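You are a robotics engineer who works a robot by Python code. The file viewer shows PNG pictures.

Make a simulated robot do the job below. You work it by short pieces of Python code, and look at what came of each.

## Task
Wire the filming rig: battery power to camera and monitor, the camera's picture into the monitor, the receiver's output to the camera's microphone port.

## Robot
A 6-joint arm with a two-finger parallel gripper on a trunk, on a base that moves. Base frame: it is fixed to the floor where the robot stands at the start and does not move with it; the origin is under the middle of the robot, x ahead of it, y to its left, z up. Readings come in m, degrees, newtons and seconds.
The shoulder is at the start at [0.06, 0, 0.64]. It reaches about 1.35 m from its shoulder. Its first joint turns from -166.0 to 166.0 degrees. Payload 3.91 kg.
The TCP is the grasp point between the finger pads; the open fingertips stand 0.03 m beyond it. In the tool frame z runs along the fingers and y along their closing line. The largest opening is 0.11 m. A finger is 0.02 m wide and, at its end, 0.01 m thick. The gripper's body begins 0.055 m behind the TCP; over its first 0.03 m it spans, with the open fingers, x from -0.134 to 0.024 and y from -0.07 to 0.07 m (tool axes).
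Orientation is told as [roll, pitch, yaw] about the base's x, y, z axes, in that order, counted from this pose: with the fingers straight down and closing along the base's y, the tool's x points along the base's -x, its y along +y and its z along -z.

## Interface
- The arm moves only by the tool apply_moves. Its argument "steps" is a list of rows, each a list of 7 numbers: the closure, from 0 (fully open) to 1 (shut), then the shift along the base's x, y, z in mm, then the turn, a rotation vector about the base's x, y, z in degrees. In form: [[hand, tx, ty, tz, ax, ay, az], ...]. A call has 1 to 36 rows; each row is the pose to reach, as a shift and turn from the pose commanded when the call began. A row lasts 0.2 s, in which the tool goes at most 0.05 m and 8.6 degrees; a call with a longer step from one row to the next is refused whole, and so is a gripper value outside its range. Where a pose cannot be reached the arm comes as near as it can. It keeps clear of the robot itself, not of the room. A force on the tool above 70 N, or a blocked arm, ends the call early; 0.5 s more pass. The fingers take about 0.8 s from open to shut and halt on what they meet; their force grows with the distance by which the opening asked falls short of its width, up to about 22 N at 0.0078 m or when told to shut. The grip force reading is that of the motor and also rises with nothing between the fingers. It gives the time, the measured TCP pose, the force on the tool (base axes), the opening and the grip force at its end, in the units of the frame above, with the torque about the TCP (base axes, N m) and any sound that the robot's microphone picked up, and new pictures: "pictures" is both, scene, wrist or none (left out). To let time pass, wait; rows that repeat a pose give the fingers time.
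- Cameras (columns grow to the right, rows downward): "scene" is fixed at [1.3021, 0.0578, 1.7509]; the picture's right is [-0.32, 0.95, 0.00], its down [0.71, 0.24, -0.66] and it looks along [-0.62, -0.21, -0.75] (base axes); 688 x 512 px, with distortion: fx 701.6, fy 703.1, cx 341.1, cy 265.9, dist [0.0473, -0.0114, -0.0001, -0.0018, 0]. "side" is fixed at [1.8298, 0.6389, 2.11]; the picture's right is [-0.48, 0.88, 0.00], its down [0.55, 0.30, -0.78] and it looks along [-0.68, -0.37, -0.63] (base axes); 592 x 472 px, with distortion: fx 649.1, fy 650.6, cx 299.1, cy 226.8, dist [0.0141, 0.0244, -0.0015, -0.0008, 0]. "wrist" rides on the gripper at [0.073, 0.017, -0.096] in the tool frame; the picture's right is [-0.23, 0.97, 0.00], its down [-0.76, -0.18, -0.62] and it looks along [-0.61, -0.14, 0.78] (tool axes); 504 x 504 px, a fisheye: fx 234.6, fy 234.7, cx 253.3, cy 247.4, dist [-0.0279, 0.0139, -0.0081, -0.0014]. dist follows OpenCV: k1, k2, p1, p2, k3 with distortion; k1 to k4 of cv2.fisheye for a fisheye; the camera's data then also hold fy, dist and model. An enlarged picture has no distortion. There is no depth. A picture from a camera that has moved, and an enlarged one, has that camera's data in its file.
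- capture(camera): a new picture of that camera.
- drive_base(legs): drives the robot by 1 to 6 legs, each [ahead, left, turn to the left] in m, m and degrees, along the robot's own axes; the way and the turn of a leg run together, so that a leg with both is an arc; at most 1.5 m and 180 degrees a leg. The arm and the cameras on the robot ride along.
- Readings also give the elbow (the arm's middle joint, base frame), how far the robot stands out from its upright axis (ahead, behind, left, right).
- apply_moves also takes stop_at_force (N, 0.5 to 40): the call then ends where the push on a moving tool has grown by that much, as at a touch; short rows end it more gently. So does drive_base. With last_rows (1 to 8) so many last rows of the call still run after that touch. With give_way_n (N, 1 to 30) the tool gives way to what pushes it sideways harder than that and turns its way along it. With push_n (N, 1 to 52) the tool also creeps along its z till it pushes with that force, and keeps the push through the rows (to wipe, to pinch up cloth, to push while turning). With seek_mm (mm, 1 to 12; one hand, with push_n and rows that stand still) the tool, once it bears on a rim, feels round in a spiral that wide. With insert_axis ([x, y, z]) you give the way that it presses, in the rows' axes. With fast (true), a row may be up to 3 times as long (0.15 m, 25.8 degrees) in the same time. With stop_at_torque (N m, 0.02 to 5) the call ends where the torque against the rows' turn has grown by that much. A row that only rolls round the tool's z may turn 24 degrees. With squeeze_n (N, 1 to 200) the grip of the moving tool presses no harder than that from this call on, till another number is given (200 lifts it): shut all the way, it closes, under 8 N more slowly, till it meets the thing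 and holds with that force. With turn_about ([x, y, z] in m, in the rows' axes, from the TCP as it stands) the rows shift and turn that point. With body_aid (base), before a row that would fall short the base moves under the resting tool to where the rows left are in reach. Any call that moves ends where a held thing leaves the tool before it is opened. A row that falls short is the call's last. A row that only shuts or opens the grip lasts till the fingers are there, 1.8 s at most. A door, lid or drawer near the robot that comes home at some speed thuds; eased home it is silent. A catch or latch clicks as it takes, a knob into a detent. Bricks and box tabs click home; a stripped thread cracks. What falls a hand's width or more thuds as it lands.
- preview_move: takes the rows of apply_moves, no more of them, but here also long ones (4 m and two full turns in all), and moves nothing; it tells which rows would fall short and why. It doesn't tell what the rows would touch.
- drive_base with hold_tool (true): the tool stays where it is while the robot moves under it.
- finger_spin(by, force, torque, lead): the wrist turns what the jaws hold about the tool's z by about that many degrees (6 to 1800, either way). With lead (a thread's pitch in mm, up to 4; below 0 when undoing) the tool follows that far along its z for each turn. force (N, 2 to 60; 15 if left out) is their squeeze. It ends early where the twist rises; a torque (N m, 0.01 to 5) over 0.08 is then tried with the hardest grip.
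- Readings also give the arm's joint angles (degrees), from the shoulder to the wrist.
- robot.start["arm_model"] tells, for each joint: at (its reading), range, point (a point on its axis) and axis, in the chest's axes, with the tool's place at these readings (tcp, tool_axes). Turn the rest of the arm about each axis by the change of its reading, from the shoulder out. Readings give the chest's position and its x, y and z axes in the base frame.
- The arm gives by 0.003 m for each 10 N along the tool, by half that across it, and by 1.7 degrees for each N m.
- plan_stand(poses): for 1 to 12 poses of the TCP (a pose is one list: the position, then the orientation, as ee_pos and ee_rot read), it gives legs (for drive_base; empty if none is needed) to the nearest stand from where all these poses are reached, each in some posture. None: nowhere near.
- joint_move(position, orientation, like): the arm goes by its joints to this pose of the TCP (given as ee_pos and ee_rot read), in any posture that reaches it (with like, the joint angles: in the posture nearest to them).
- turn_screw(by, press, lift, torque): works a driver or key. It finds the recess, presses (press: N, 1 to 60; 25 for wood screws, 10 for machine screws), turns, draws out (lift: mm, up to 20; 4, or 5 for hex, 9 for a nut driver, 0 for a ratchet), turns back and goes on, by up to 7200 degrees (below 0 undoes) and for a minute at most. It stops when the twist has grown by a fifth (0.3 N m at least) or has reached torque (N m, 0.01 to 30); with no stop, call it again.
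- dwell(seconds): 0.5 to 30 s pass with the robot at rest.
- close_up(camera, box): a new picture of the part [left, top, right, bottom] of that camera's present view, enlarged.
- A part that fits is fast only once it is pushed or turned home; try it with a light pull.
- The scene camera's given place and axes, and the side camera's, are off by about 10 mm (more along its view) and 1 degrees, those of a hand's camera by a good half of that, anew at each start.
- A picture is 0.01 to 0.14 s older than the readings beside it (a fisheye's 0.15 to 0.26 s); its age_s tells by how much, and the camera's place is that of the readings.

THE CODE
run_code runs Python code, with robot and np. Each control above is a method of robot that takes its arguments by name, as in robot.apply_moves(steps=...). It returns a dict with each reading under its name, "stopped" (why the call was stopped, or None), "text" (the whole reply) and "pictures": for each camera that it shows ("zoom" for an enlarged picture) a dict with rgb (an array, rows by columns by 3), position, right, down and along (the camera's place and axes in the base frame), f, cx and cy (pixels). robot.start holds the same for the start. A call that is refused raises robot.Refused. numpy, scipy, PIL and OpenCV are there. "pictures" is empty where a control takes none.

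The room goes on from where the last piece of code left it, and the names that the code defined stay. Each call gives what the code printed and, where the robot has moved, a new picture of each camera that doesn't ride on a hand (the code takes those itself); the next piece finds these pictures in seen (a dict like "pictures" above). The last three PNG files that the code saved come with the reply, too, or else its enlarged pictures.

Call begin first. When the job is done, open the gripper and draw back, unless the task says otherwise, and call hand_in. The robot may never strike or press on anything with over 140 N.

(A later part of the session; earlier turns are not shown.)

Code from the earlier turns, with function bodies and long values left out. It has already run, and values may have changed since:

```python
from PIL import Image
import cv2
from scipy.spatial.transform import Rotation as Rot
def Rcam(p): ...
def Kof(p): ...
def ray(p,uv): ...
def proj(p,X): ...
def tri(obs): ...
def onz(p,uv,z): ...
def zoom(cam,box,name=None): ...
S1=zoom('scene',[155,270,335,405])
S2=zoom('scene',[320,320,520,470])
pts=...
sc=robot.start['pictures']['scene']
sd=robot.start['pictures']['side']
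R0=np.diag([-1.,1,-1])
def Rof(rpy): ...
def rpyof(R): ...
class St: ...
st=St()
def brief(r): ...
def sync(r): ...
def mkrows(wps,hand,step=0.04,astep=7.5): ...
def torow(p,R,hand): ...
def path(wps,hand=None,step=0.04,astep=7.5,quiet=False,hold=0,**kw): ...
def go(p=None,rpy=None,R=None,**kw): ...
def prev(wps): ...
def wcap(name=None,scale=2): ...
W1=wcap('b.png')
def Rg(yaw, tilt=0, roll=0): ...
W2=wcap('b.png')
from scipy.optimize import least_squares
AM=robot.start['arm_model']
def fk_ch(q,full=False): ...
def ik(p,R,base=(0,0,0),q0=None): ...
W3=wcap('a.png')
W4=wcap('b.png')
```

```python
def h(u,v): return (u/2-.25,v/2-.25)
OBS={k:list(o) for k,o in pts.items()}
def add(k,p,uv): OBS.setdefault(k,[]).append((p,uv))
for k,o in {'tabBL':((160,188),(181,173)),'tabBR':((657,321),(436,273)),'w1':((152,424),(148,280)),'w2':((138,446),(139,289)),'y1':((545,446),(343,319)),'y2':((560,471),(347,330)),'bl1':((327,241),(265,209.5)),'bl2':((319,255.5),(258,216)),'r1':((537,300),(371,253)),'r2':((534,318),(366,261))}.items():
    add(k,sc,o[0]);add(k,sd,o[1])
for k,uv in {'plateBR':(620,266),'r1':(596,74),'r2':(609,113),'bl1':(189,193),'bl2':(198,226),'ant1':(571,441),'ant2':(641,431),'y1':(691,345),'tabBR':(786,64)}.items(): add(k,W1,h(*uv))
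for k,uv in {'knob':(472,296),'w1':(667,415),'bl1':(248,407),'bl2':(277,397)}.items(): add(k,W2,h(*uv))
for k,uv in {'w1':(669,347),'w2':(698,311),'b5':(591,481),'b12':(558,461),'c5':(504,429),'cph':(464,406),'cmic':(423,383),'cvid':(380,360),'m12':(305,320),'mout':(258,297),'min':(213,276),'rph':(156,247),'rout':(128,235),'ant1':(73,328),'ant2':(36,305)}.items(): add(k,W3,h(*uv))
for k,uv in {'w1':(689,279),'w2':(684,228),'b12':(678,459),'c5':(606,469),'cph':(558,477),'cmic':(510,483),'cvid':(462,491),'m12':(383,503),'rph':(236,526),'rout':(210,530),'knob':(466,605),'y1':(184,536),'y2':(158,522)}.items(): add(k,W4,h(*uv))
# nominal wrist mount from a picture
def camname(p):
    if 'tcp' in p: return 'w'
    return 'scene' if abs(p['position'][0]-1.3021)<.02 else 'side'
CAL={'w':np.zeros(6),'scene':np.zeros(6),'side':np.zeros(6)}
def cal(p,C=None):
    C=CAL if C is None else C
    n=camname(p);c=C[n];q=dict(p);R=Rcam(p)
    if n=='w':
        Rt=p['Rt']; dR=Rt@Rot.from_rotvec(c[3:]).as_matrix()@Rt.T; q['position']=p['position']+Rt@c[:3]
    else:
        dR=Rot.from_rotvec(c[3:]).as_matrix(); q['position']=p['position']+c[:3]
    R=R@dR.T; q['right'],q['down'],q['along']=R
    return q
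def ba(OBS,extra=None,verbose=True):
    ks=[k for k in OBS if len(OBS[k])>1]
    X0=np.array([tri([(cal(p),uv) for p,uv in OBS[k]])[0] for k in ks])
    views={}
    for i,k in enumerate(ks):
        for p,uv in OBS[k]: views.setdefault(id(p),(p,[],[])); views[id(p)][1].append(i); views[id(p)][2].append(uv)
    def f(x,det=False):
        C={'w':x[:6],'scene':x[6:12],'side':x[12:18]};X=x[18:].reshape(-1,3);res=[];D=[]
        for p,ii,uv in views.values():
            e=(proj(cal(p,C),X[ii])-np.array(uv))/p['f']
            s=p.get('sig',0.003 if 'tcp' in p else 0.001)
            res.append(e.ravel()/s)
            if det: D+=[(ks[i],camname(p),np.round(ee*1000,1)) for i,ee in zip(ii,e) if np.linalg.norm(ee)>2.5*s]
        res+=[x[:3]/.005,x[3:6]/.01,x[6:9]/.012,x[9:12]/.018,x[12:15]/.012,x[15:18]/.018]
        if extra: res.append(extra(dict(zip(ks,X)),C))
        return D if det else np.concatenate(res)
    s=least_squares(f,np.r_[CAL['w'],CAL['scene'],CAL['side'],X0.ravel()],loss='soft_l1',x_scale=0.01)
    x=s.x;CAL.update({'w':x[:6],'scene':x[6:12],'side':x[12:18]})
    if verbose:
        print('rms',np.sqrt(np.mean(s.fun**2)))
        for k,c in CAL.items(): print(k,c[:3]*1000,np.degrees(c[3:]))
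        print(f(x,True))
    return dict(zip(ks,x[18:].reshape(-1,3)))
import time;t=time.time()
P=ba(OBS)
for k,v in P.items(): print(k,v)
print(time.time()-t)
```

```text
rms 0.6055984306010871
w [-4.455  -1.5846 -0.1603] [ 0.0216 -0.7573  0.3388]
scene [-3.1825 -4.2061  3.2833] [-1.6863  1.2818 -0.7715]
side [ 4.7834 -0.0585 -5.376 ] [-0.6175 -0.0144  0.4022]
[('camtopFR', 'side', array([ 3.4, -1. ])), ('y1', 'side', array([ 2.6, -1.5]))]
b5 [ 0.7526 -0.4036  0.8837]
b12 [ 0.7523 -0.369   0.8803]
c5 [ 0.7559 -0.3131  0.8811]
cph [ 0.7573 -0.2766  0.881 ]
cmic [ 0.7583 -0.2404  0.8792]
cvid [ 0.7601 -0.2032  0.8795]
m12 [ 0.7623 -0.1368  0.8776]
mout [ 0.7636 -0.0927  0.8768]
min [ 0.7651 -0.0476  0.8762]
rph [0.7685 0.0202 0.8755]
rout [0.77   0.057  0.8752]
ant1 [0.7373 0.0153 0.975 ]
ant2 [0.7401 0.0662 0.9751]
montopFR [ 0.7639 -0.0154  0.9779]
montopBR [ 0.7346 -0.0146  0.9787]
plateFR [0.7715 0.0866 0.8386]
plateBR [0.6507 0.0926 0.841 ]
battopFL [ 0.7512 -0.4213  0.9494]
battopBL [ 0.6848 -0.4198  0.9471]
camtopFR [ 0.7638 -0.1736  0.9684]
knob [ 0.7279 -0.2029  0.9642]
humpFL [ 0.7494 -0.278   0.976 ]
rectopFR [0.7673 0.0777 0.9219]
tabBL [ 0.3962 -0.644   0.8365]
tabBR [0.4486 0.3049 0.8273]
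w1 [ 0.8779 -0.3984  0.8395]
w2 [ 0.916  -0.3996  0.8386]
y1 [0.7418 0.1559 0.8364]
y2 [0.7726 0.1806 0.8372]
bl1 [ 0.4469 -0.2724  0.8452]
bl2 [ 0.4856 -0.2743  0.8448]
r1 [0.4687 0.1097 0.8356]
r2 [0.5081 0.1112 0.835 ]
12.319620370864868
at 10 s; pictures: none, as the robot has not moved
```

```python
def wz(X,half=40,name=None,size=None):
    # enlarged wrist picture round the world point X
    base=dict(WN); Rt=Rof(st.last['ee_rot']);tcp=np.array(st.last['ee_pos'])
    base['position']=tcp+Rt@WN_p; base['right'],base['down'],base['along']=(Rt@WN_R.T).T; base['tcp']=tcp;base['Rt']=Rt
    uv=proj(cal(base),X)[0]
    uv=np.clip(uv,half,504-half)
    z=zoom('wrist',[uv[0]-half,uv[1]-half,uv[0]+half,uv[1]+half]); z['tcp']=tcp;z['Rt']=Rt
    if name: Image.fromarray(z['rgb']).resize((size or 1008,)*2,Image.LANCZOS).save(name)
    return z
WN={k:v for k,v in W4.items() if k!='rgb'}
WN_p=np.mean([w['Rt'].T@(w['position']-w['tcp']) for w in(W1,W2,W3,W4)],0); WN_R=Rcam(W4)@W4['Rt']
print([w['Rt'].T@(w['position']-w['tcp']) for w in(W1,W2,W3,W4)],WN_R)
go([0.93,-0.28,0.92],R=Rg(-180,10))
W5=wcap('a.png')
Z1=wz(P['cmic']*.5+P['cvid']*.5,40,'b.png')
print({k:v for k,v in Z1.items() if k!='rgb'},Z1['rgb'].shape)
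Z2=wz(P['w1']*.5+P['w2']*.5,50,'c.png')
```

```text
[array([ 0.0728,  0.0167, -0.0962]), array([ 0.0719,  0.0167, -0.0955]), array([ 0.0718,  0.0186, -0.096 ]), array([ 0.0732,  0.0183, -0.0959])] [[-0.2275  0.9738 -0.0026]
 [-0.7607 -0.1794 -0.6238]
 [-0.6079 -0.1399  0.7816]]
pos [ 0.9311 -0.2781  0.921 ] rot [0.0, -10.0, -180.1] F [1.0, -0.4, 0.0] T [-0.03, 0.02, -0.01] gap 0.11 ff 0.1 J [17.1, 37.2, 0.0, 53.1, -3.0, 99.0, 162.6] stop: None
   > joints allow a turn about the tool's z of: [10.0, -330.0]
{'position': array([ 1.0204, -0.2957,  1.0007]), 'right': array([-0.2229, -0.9741,  0.0381]), 'down': array([-0.6425,  0.1761,  0.7457]), 'along': array([-0.7332,  0.1417, -0.6652]), 'f': 1307.2, 'cx': 340.9, 'cy': -138.1, 'age_s': 0.252, 'tcp': array([ 0.9311, -0.2781,  0.921 ]), 'Rt': array([[ 0.9848, -0.0017, -0.1736],
       [-0.0017, -1.    ,  0.0003],
       [-0.1736, -0.    , -0.9848]])} (504, 504, 3)
at 12 s; pictures: scene, side, a.png, b.png, c.png
```

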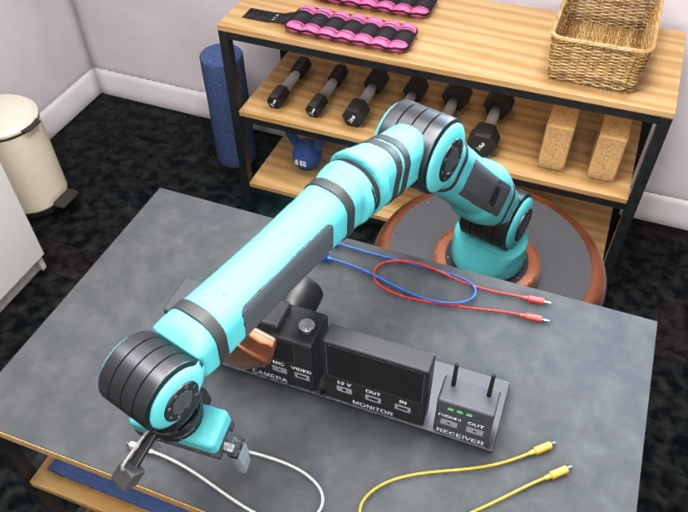

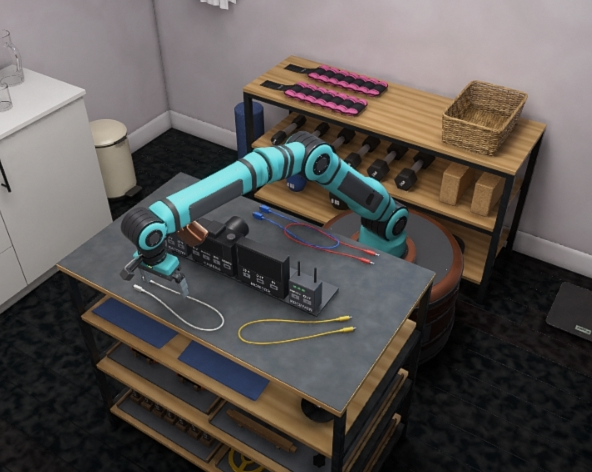

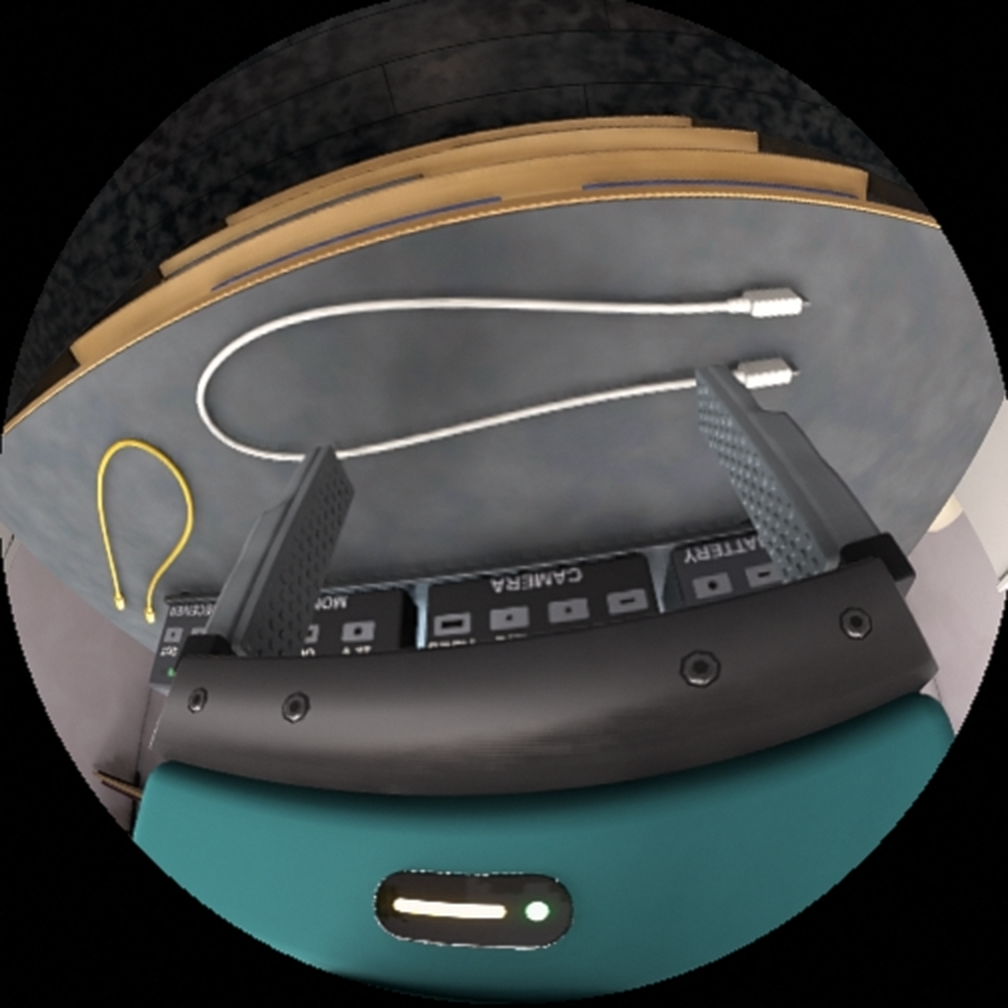

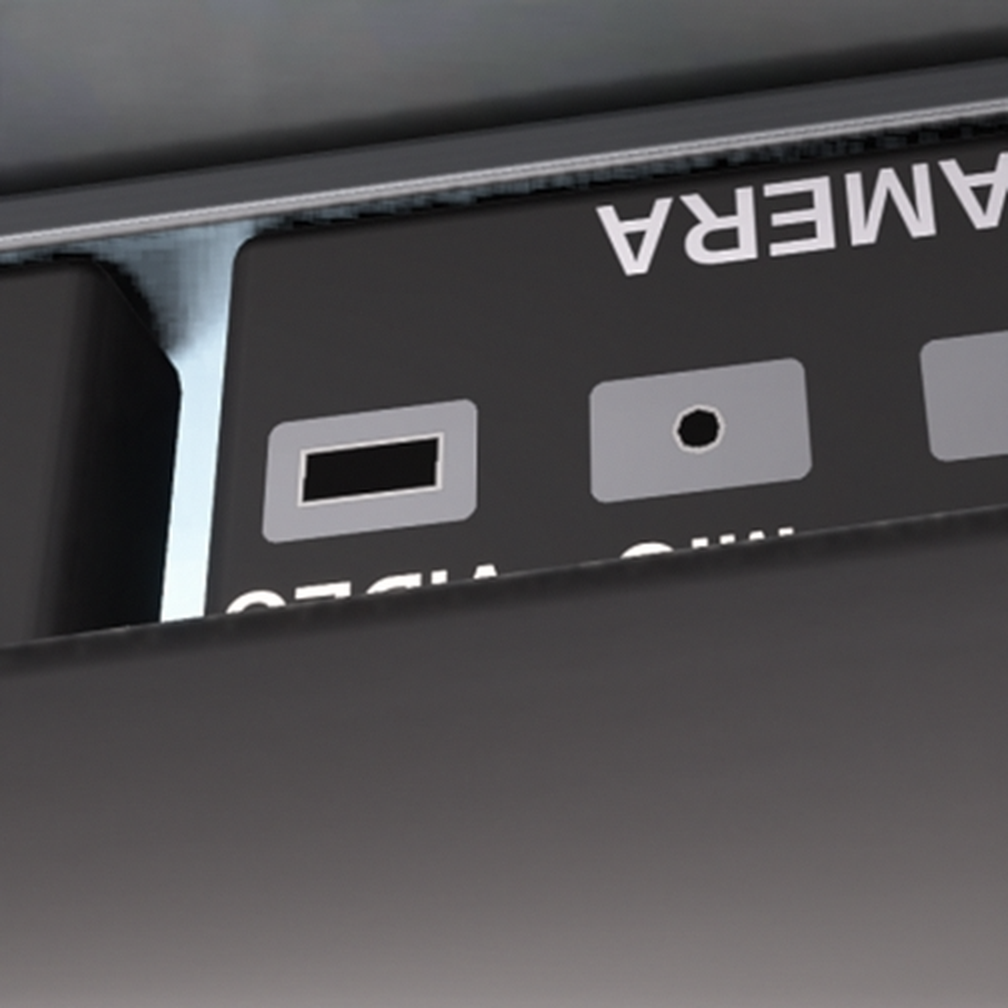

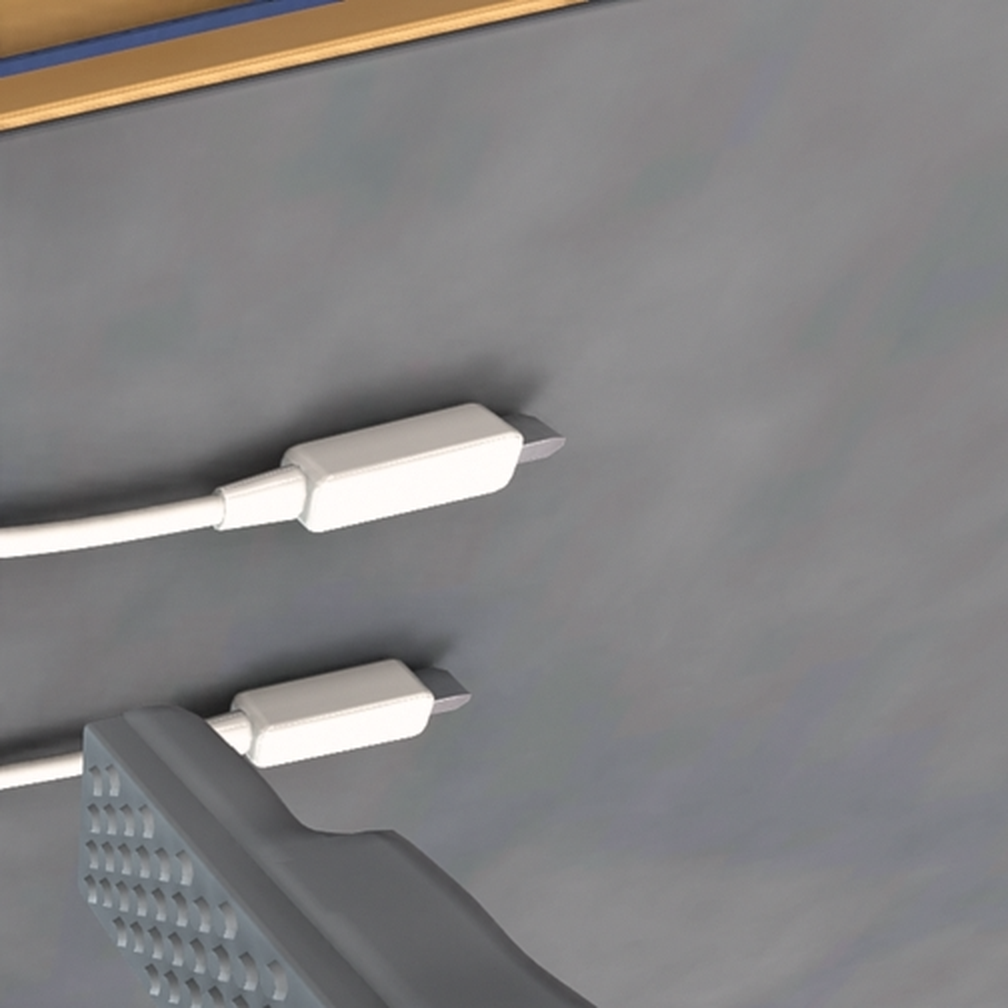

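```python
from scipy import ndimage as ndi
PSI=np.radians(-2.2)
def faceaxes():
    n=np.array([np.cos(PSI),np.sin(PSI),0]); u=np.array([-np.sin(PSI),np.cos(PSI),0]); return n,u,np.array([0,0,1.])
def rect(z,c,u,v,hu,hv,res=1e-4):
    a=np.arange(-hu,hu+res/2,res);b=np.arange(hv,-hv-res/2,-res)
    A,B=np.meshgrid(a,b);X=c+A[...,None]*u+B[...,None]*v
    q=cal(z); cc=(X.reshape(-1,3)-q['position'])@Rcam(q).T
    if z.get('model'): uv=proj(q,X.reshape(-1,3))
    else: uv=np.c_[cc[:,0]/cc[:,2]*z['f']+z['cx'],cc[:,1]/cc[:,2]*z['f']+z['cy']]
    uv=uv.reshape(*A.shape,2).astype(np.float32)
    return cv2.remap(z['rgb'],uv[...,0],uv[...,1],cv2.INTER_CUBIC),A,B
def findport(z,c):
    n,u,v=faceaxes();im,A,B=rect(z,c,u,v,0.02,0.014)
    g=cv2.GaussianBlur(im.astype(np.float32).mean(2),(0,0),1)
    ctr=g[90:190,110:290]; hi=np.percentile(ctr,65); lo=np.percentile(g,25)
    m=ndi.binary_fill_holes(g>(hi+lo)/2); m=ndi.binary_opening(m,iterations=6)
    L,nl=ndi.label(m); l=L[140,200]
    if l==0: return None,im
    m=L==l; w=np.ptp(A[m]);hh=np.ptp(B[m])
    X=c+A[m].mean()*u+B[m].mean()*v
    ok=abs(w-0.0235)<0.003 and abs(hh-0.0145)<0.003 and m.sum()*1e-8>0.85*w*hh
    return (proj(cal(z),X)[0],w,hh,ok,A[m].mean(),B[m].mean()),im
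ports=['b5','b12','c5','cph','cmic','cvid','m12','mout','min','rph','rout']
PV=[];vid=[0]
def survey(names,half=22):
    vid[0]+=1;ims=[]
    for k in names:
        z=wz(P[k],half); z['vid']=vid[0]; r,im=findport(z,P[k]); ims.append(im)
        if r: print(k,np.round(np.array(r[1:3])*1000,1),r[3],np.round(np.array(r[4:])*1000,1))
        if r and r[3]: PV.append((k,z,r[0]))
    return ims
def sheet(ims,name,cols=3):
    hh=max(i.shape[0] for i in ims);w=max(i.shape[1] for i in ims);rows=-(-len(ims)//cols)
    S=np.zeros((hh*rows,w*cols,3),np.uint8)
    for j,i in enumerate(ims): S[j//cols*hh:j//cols*hh+i.shape[0],j%cols*w:j%cols*w+i.shape[1]]=i
    Image.fromarray(S).save(name)
ims=survey(['b12','c5','cph','cmic','cvid','m12'])
go([0.88,-0.33,0.96],R=Rg(-180,10))
ims+=survey(['b5','b12','c5','cph','cmic','cvid'])
sheet(ims,'a.png')
```

```text
b12 [24.  14.1] True [-0.8 -6.4]
c5 [23.8 13.9] True [-1.1 -6.6]
cph [23.8 13.9] True [-1.1 -6.6]
cmic [23.9 14. ] True [-0.6 -5.1]
cvid [23.9 14. ] True [-1.3 -5.4]
m12 [23.9 13.9] True [-0.6 -3.8]
pos [ 0.8799 -0.3299  0.9604] rot [0.1, -10.0, -180.1] F [-0.2, 0.3, -0.5] T [0.01, 0.02, -0.01] gap 0.11 ff 0.1 J [21.1, 33.5, 0.0, 55.2, -3.7, 100.4, 158.5] stop: None
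   > joints allow a turn about the tool's z of: [10.0, -330.0]
b5 [23.7 13.9] True [-3.6 -6.7]
b12 [23.8 14.1] True [-2.  -4.7]
c5 [23.7 13.9] True [-2.7 -4.5]
cph [23.7 13.9] True [-2.8 -4.6]
cmic [23.9 14. ] True [-2.3 -3.2]
cvid [24. 14.] True [-3.3 -3.3]
at 13 s; pictures: scene, side, a.png
```

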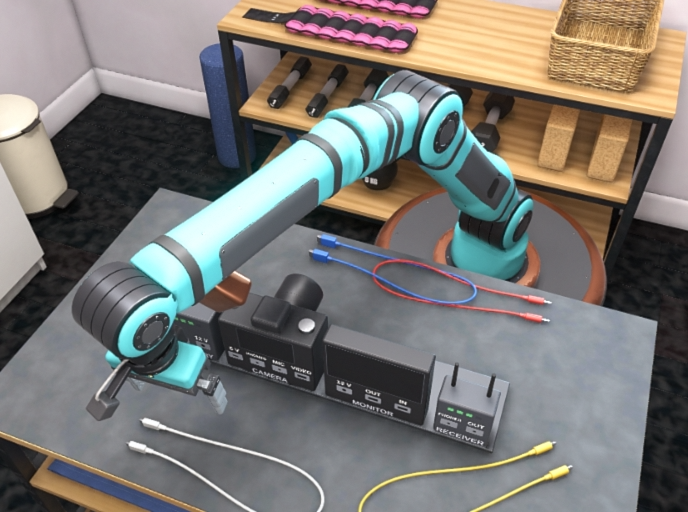

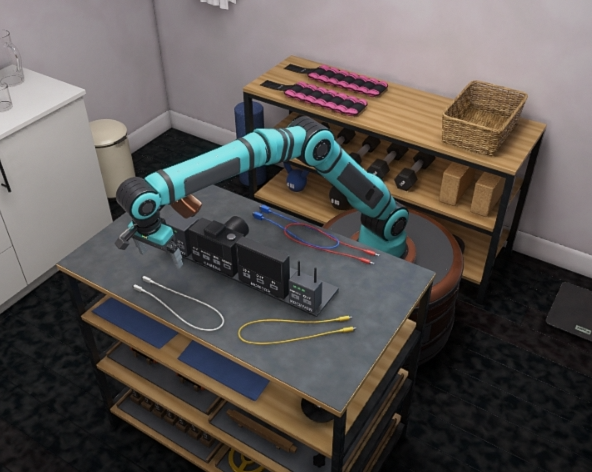

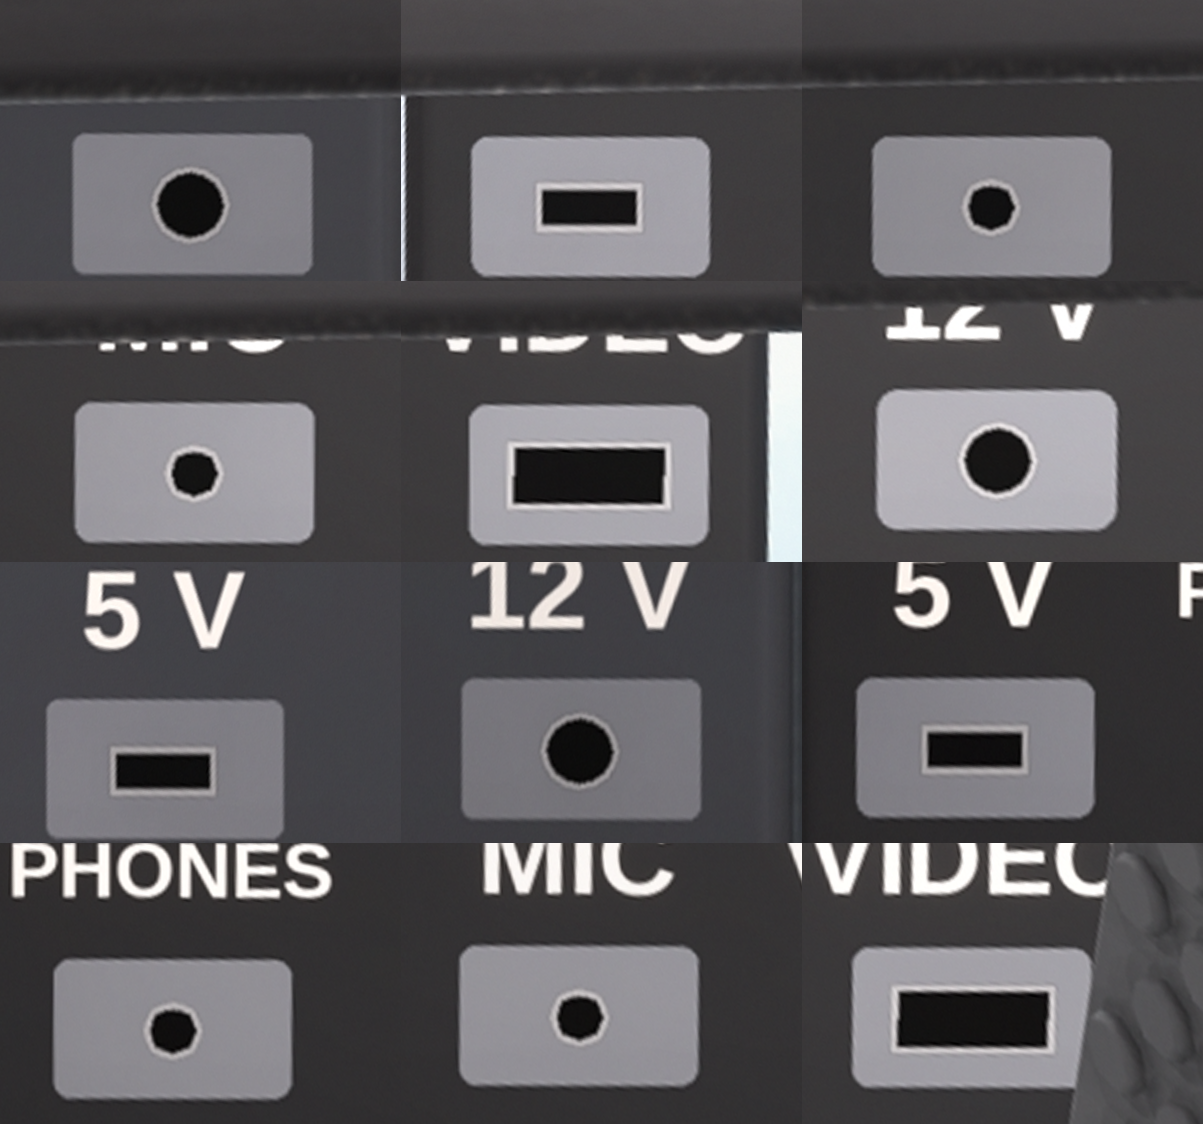

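```python
go([0.90,-0.30,0.97],R=Rg(-140,10),quiet=True)
ims=survey(['b5','b12','c5','cph','cmic','cvid','m12','mout'])
go([0.87,-0.16,0.97],R=Rg(-175,10),quiet=True)
ims+=survey(['c5','cph','cmic','cvid','m12','mout','min','rph','rout'])
go([0.87,0.02,0.97],R=Rg(-160,10),quiet=True)
ims+=survey(['cvid','m12','mout','min','rph','rout'])
go([0.87,0.06,0.99],R=Rg(-115,0),quiet=True)
ims+=survey(['cvid','m12','mout','min','rph','rout'])
sheet([i[::2,::2] for i in ims],'a.png',6)
```

```text
c5 [24.  14.2] True [-4.9 -6.1]
cph [22.9 16.7] False [-5.8 -5.7]
cmic [17.8 28. ] False [-1.5 -0.8]
cvid [23.5 14.1] True [-5.5 -2.8]
m12 [23.3 14. ] True [-6.3 -0.2]
mout [23.1 14. ] True [-6.9  1.1]
cph [38. 28.] False [-4.2 -0.4]
cmic [23.3 14.1] True [ 5.8 -0.1]
cvid [23.5 14.2] True [ 4.5 -0.8]
m12 [23.9 14.3] True [ 4.4 -0.6]
mout [24.1 14.4] True [ 5.2 -0.9]
min [30.1 28. ] False [ 4.9 -0.5]
rph [24.7 14.6] True [ 6.6 -1.4]
rout [24.6 14.6] True [ 7.7 -1.9]
cvid [19.3 28. ] False [-4.5 -0. ]
m12 [33.4 28. ] False [-5.9 -2. ]
mout [23.9 14.1] True [ 1.6 -2.5]
min [24.  14.1] True [ 1.1 -2.4]
rph [23.9 14.1] True [ 1.6 -1.2]
rout [24.  14.1] True [ 1.5 -1. ]
cvid [40. 28.] False [-4.6  4.4]
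m12 [24.4 14.3] True [ 0.4 -1.8]
mout [24.3 14.3] True [ 0.8 -0.8]
min [24.1 14.4] True [0.4 0.1]
rph [23.7 14.1] True [1.1 3.3]
rout [23.6 14.1] True [0.6 4.3]
at 21 s; pictures: scene, side, a.png
```

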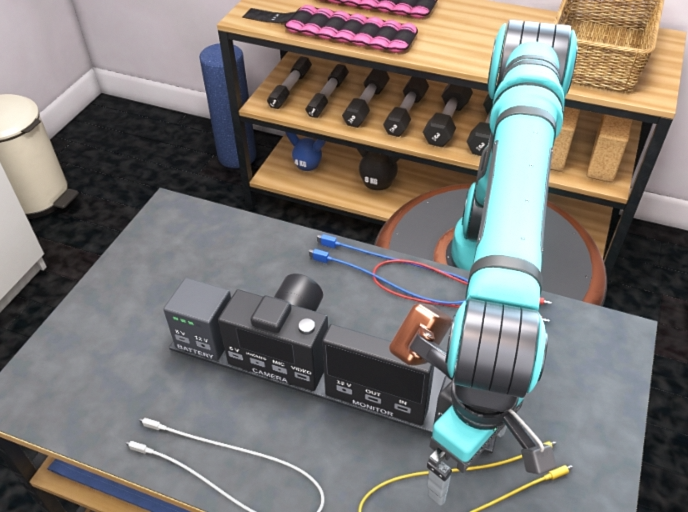

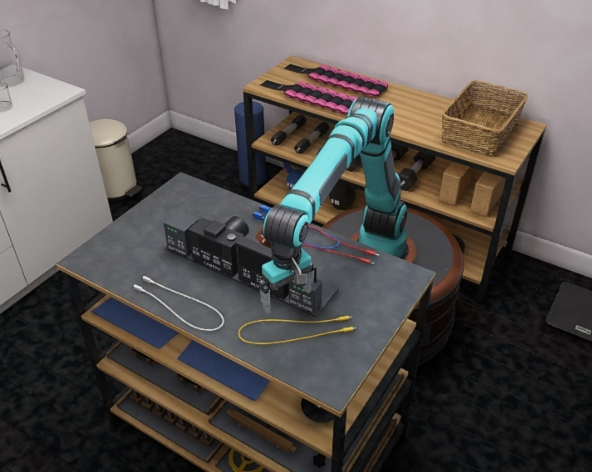

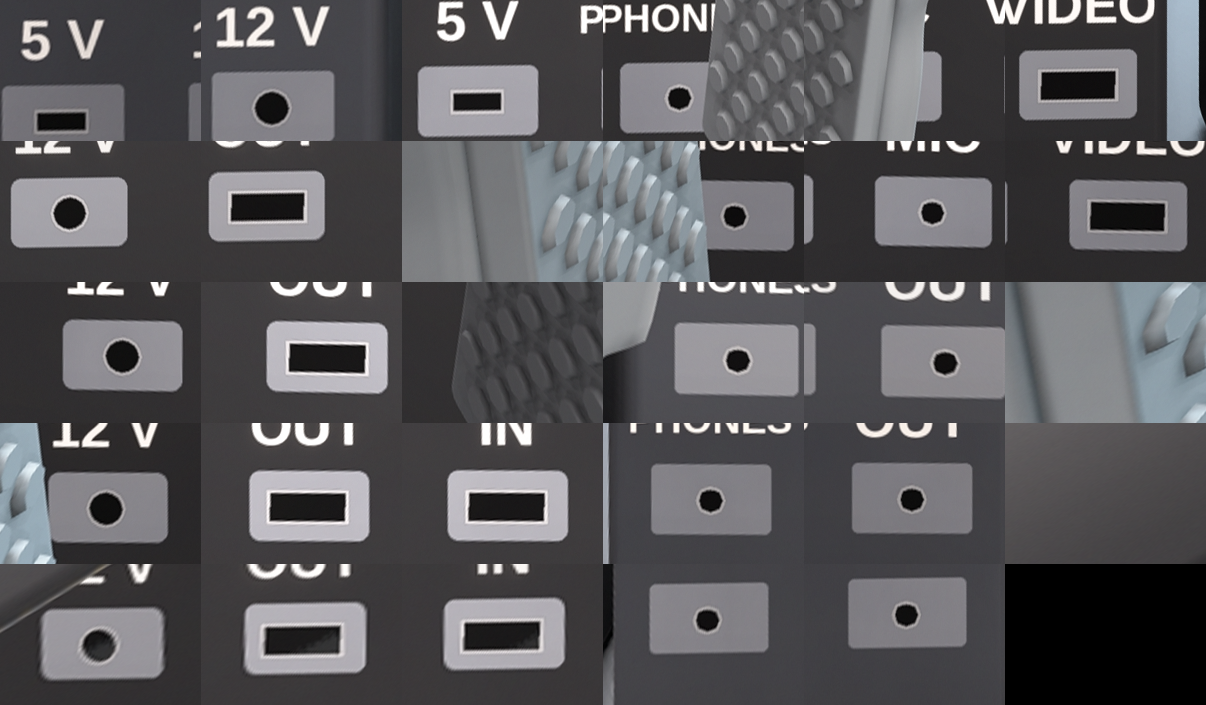

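```python
def fastproj(q,X):
    c=(X-q['position'])@np.array([q['right'],q['down'],q['along']]).T
    return c[:,:2]/c[:,2:]
def ba2(PV,verbose=True,sp=0.0007,sr=0.0017):
    ks=sorted(set(k for k,_,_ in PV),key=lambda k:(ports.index(k) if k in ports else 99,k)); vs=sorted(set(z['vid'] for _,z,_ in PV))
    G={}
    for k,z,uv in PV:
        g=G.setdefault(z['vid'],dict(z=z,R=Rcam(z),ii=[],n=[])); g['ii'].append(ks.index(k)); g['n'].append([(uv[0]-z['cx'])/z['f'],(uv[1]-z['cy'])/z['f']])
    pi=[i for i,k in enumerate(ks) if k in ports]
    def f(x,det=False):
        c=x[:6];X=x[9:9+3*len(ks)].reshape(-1,3);E=x[9+3*len(ks):].reshape(-1,6);res=[]
        Rc=Rot.from_rotvec(c[3:]).as_matrix()
        for v,e in zip(vs,E):
            g=G[v];Rt=g['z']['Rt'];pos=g['z']['position']+Rt@c[:3]+e[:3]
            R=g['R']@(Rot.from_rotvec(e[3:]).as_matrix()@Rt@Rc@Rt.T).T
            cc=(X[g['ii']]-pos)@R.T; r=(cc[:,:2]/cc[:,2:]-np.array(g['n']))
            res.append(r.ravel()/0.0005)
            if det: print(v,'res mrad',np.round(np.abs(r).max()*1000,2),'dpos',e[:3]*1000,'drot',np.degrees(e[3:]))
        res+=[c[:3]/.005,c[3:]/.01,E[:,:3].ravel()/sp,E[:,3:].ravel()/sr,(X[pi,2]-x[6])/.0002,(X[pi,0]-x[7]-x[8]*X[pi,1])/.0002]
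        return np.concatenate(res)
    s=least_squares(f,np.r_[CAL['w'],0.877,0.767,0.038,np.array([P[k] for k in ks]).ravel(),np.zeros(6*len(vs))],loss='soft_l1',x_scale=0.001)
    x=s.x
    if verbose:
        f(x,True);print('w',x[:3]*1000,np.degrees(x[3:6]),x[6:9],np.degrees(x[8]))
        cov=np.linalg.inv(s.jac.T@s.jac);sd_=np.sqrt(np.diag(cov));print('sd',sd_[:3]*1000,np.degrees(sd_[3:6]),sd_[6:9]*1000)
    return x[:6],dict(zip(ks,x[9:9+3*len(ks)].reshape(-1,3))),x[6:9]
c,PP,ln=ba2(PV)
for k,v in PP.items(): print(k,v)
for v in sorted(set(z['vid'] for _,z,_ in PV)):
    zs=[z for _,z,_ in PV if z['vid']==v]; z=zs[0]
    print(v,z['tcp'],rpyof(z['Rt']),z['Rt'].T@(z['position']-z['tcp']),np.degrees(Rot.from_matrix((Rcam(z)@z['Rt']).T@WN_R).as_rotvec()),np.ptp([q['position'] for q in zs],axis=0))
```

```text
1 res mrad 0.49 dpos [-0.1344 -0.0536  0.2122] drot [-0.0598  0.0266  0.0394]
2 res mrad 0.14 dpos [ 0.1482  0.3316 -0.3314] drot [ 0.0318 -0.0321 -0.0238]
3 res mrad 0.37 dpos [-0.0245 -0.0604  0.6588] drot [-0.0415  0.0422 -0.7285]
4 res mrad 0.23 dpos [ 0.3645 -0.6948 -0.9259] drot [-0.0065 -0.0719  1.1044]
5 res mrad 0.24 dpos [-0.6145  0.2063  0.9931] drot [0.1023 0.0801 0.0798]
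6 res mrad 0.29 dpos [ 0.1536  0.1106 -0.4822] drot [-0.0026 -0.0309 -0.331 ]
w [-1.6387  2.3814  1.5776] [ 0.3486 -1.3124  0.5063] [0.8736 0.7668 0.0407] 2.333701175054318
sd [1.7375 1.5097 4.8717] [0.1341 0.2278 0.2006] [5.1647 1.2605 4.2861]
b5 [ 0.7501 -0.4098  0.8736]
b12 [ 0.7516 -0.3729  0.8736]
c5 [ 0.7539 -0.3171  0.8736]
cph [ 0.7554 -0.2801  0.8736]
cmic [ 0.7568 -0.243   0.8736]
cvid [ 0.7583 -0.206   0.8737]
m12 [ 0.7612 -0.1386  0.8738]
mout [ 0.7628 -0.0937  0.8736]
min [ 0.7648 -0.0486  0.8736]
rph [0.7676 0.0201 0.8736]
rout [0.7691 0.0572 0.8736]
1 [ 0.9311 -0.2781  0.921 ] [  0.  -10.  179.9] [ 0.0741  0.0174 -0.094 ] [ 0.1785  0.1175 -0.1818] [0. 0. 0.]
2 [ 0.8799 -0.3299  0.9604] [  0.1 -10.  179.9] [ 0.0743  0.0178 -0.0953] [ 0.0747  0.0819 -0.1581] [0. 0. 0.]
3 [ 0.9002 -0.3002  0.9699] [  -0.2   -9.7 -140. ] [ 0.0721  0.018  -0.0939] [ 0.0238  0.0062 -0.0437] [0. 0. 0.]
4 [ 0.8702 -0.1607  0.9723] [   0.4   -9.9 -175.4] [ 0.0733  0.0178 -0.0953] [ 0.0488  0.1445 -0.1303] [0. 0. 0.]
5 [0.8686 0.0224 0.9718] [   0.1   -9.8 -160. ] [ 0.0735  0.018  -0.0948] [0.1135 0.0172 0.0174] [0. 0. 0.]
6 [0.8696 0.059  0.9899] [   0.1    0.1 -115. ] [ 0.0706  0.0161 -0.0945] [ 0.2156 -0.0164 -0.0419] [0. 0. 0.]
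at 21 s; pictures: none, as the robot has not moved
```

```python
def settle(s=0.6):
    r=robot.dwell(seconds=s); st.last=r; return r
P.update(PP); CAL['w']=c
PV.clear()
import io,contextlib
def qs(names):
    settle()
    with contextlib.redirect_stdout(io.StringIO()): n=len(PV);ims=survey(names)
    print(vid[0],[k for k,_,_ in PV[n:]],st.last['ee_pos'],st.p); return ims
qs(['m12','mout','min','rph','rout'])
go([0.87,0.02,0.97],R=Rg(-160,10),quiet=True); qs(['mout','min','rph','rout'])
go([0.92,0.0,0.91],R=Rg(-160,5),quiet=True); qs(['cmic','cvid','m12','mout','min','rph','rout'])
go([0.87,-0.16,0.97],R=Rg(-175,10),quiet=True); qs(['cmic','cvid','m12','mout','rph','rout'])
go([0.83,-0.16,0.97],R=Rg(-175,10),quiet=True); qs(['cph','cmic','cvid','m12','mout','min'])
go([0.90,-0.30,0.97],R=Rg(-140,10),quiet=True); qs(['b5','b12','c5','cvid','m12','mout'])
go([0.88,-0.33,0.96],R=Rg(-180,10),quiet=True); qs(['b5','b12','c5','cph','cmic'])
go([0.84,-0.33,0.97],R=Rg(-182,18),quiet=True); qs(['b5','b12','c5','cph','cmic'])
go([0.86,-0.33,1.0],R=Rg(-182,0,15),quiet=True); qs(['b5','b12','c5','cph','cmic','cvid'])
go([0.86,-0.33,1.0],R=Rg(-170,0,-15),quiet=True); qs(['b5','b12','c5','cph','cmic','cvid'])
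c,PP,ln=ba2(PV)
for k,v in PP.items(): print(k,v)
```

```text
7 ['m12', 'mout', 'min', 'rph', 'rout'] [0.8697, 0.0589, 0.9899] [0.87 0.06 0.99]
8 ['mout', 'min', 'rph', 'rout'] [0.87, 0.0195, 0.9691] [0.87 0.02 0.97]
9 ['rph', 'rout'] [0.9196, -0.0008, 0.9112] [0.92 0.   0.91]
10 ['cmic', 'cvid', 'm12', 'mout', 'rout'] [0.8726, -0.1596, 0.9682] [ 0.87 -0.16  0.97]
11 ['cvid', 'm12', 'mout'] [0.8299, -0.161, 0.9695] [ 0.83 -0.16  0.97]
12 ['b5', 'b12', 'c5', 'cvid', 'm12', 'mout'] [0.8995, -0.2998, 0.9692] [ 0.9  -0.3   0.97]
13 ['b5', 'b12', 'c5', 'cph', 'cmic'] [0.8798, -0.3311, 0.9612] [ 0.88 -0.33  0.96]
14 ['b5', 'b12', 'c5', 'cph', 'cmic'] [0.8587, -0.3315, 0.9646] [ 0.84 -0.33  0.97]
15 ['c5', 'cph', 'cmic'] [0.8773, -0.3291, 0.9943] [ 0.86 -0.33  1.  ]
16 ['b5', 'b12', 'c5', 'cph', 'cmic', 'cvid'] [0.8773, -0.3292, 0.9943] [ 0.86 -0.33  1.  ]
7 res mrad 0.12 dpos [ 0.3216 -0.0883 -0.1626] drot [-0.0259 -0.0288 -0.0093]
8 res mrad 0.06 dpos [-0.0272  0.4025  0.1617] drot [ 0.0212  0.0116 -0.0218]
9 res mrad 0.15 dpos [-0.3013 -0.3898  0.9949] drot [-0.0174  0.0696  0.0251]
10 res mrad 0.08 dpos [-0.0939  0.2127 -0.0161] drot [ 0.0064  0.0048 -0.0128]
11 res mrad 0.09 dpos [-0.2622  0.1262 -0.1681] drot [ 0.0014  0.0065 -0.0106]
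12 res mrad 0.1 dpos [0.461  0.2718 0.4912] drot [ 0.0321  0.006  -0.0078]
13 res mrad 0.17 dpos [-0.2981 -0.0944 -0.8083] drot [ 0.0269 -0.0244  0.0327]
14 res mrad 0.08 dpos [ 0.2763 -0.2053 -0.3442] drot [ 0.0056 -0.0383  0.0326]
15 res mrad 0.14 dpos [ 0.4283 -0.3332 -1.0165] drot [-0.0467 -0.0837  0.0038]
16 res mrad 0.12 dpos [-0.4573  0.0903  1.3394] drot [-0.0208  0.1012 -0.0227]
w [-2.5454 -0.5713  7.4341] [ 0.0177 -0.597   0.4092] [0.8659 0.7664 0.0435] 2.490350621257635
sd [1.1963 1.1815 2.0319] [0.1038 0.1509 0.1532] [2.0225 0.9076 3.1276]
b5 [ 0.7487 -0.4091  0.8659]
b12 [ 0.7503 -0.372   0.8659]
c5 [ 0.7527 -0.3161  0.8659]
cph [ 0.7543 -0.2791  0.8659]
cmic [ 0.7559 -0.2421  0.8659]
cvid [ 0.7575 -0.2051  0.8659]
m12 [ 0.7605 -0.1376  0.8659]
mout [ 0.7624 -0.0926  0.8659]
min [ 0.7644 -0.0477  0.8659]
rph [0.7673 0.0208 0.8659]
rout [0.7689 0.0577 0.8659]
at 40 s; pictures: scene, side, 154_zoom.png, 155_zoom.png, 156_zoom.png
```

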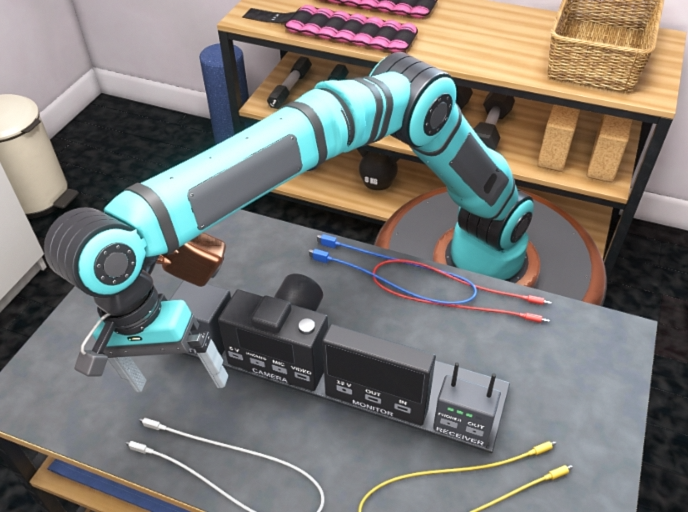

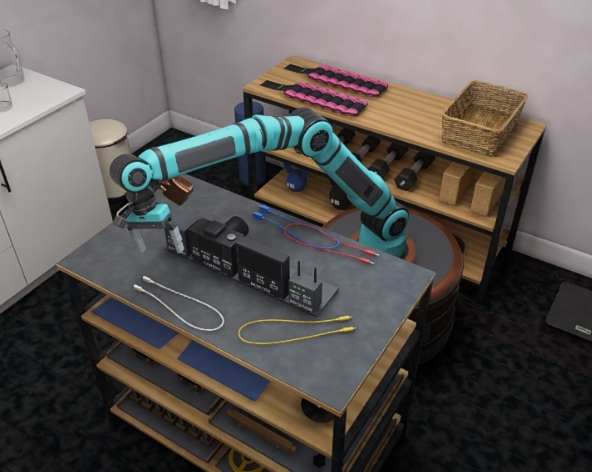

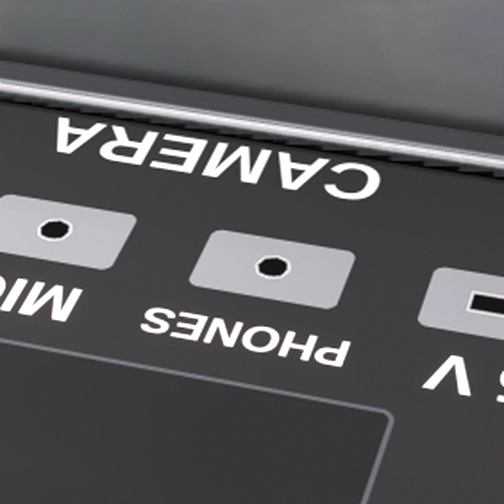

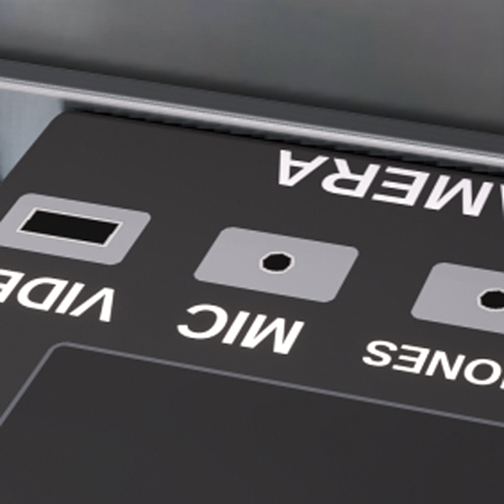

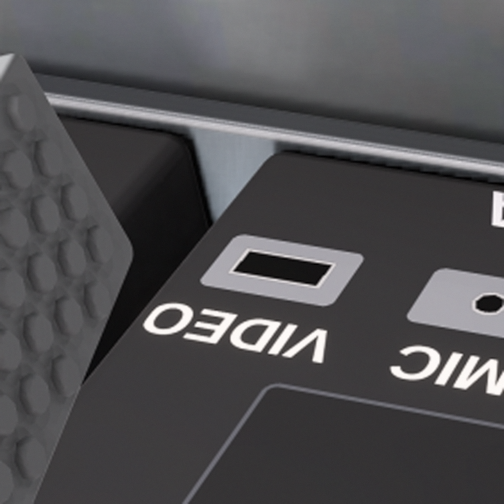

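```python
P.update(PP); CAL['w']=c; PSI=-np.arctan(ln[2])
brief(st.last); sync(st.last)
_path=path
def path(wps,hand=None,step=0.04,astep=7.5,quiet=False,hold=0,**kw):
    r=_path(wps,hand,step,astep,quiet,hold,**kw)
    if 'short' in r['text'] or np.linalg.norm(np.array(r['ee_pos'])-st.p)>0.006:
        print('!! off target',st.p); brief(r); sync(r)
    return r
def grip(hand,n=5,**kw):
    st.hand=hand; r=robot.apply_moves(steps=[[hand,0,0,0,0,0,0]]*n,**kw); st.last=r; return r
prev([([0.84,-0.33,0.97],Rg(-182,18))]); print(ik([0.84,-0.33,0.97],Rg(-182,18)))
go([0.88,-0.30,0.95],R=Rg(-135,0)); settle()
def T2W(x): return np.array(st.last['ee_pos'])+Rof(st.last['ee_rot'])@np.array(x,float)
FZ=[]
a=wz(T2W([0,0.055,0.025]),25);b=wz(T2W([0,-0.055,0.025]),25);FZ+=[(st.last['finger_gap'],a),(st.last['finger_gap'],b)]
grip(0.82);settle();print(st.last['finger_gap'])
d=wz(T2W([0,0,0.025]),40);FZ+=[(st.last['finger_gap'],d)]
for n,(g,z) in zip('abc',FZ): Image.fromarray(z['rgb']).resize((1008,1008),Image.LANCZOS).save(n+'.png')
```

```text
pos [ 0.8773 -0.3292  0.9943] rot [-14.9, 3.9, -170.0] F [-0.1, -0.1, -0.1] T [-0.01, 0.0, -0.03] gap 0.11 ff 0.0 J [25.3, 31.5, 0.0, 55.3, 14.4, 98.2, 145.7] stop: None
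   > mean force: [-0.15, -0.2, 0.3]
would fall short: row 1 (row 1: the arm would meet the robot's body; short by 0.011 m and 7.0 degrees; no clear posture reaches the last pose from here; it does with the base 0.1 m ahead and 0.0 to the left; it does with the tool turned by [10.0, -11.0, -3.0] degrees about the base axes; with body_aid the robot looks for a place from which the rows are in reach)
(array([ 21.4,  32.4,  57.4,  -6.3, 107.2, 159.6]), 0.0)
pos [ 0.8794 -0.3018  0.9521] rot [0.3, 0.1, -135.1] F [-0.5, 0.9, -0.4] T [-0.01, -0.01, 0.0] gap 0.11 ff 0.1 J [20.2, 27.8, 0.0, 65.1, -0.1, 86.5, 114.9] stop: None
   > joints allow a turn about the tool's z of: [50.0, -280.0]
0.0196
at 45 s; pictures: scene, side, a.png, b.png, c.png
```

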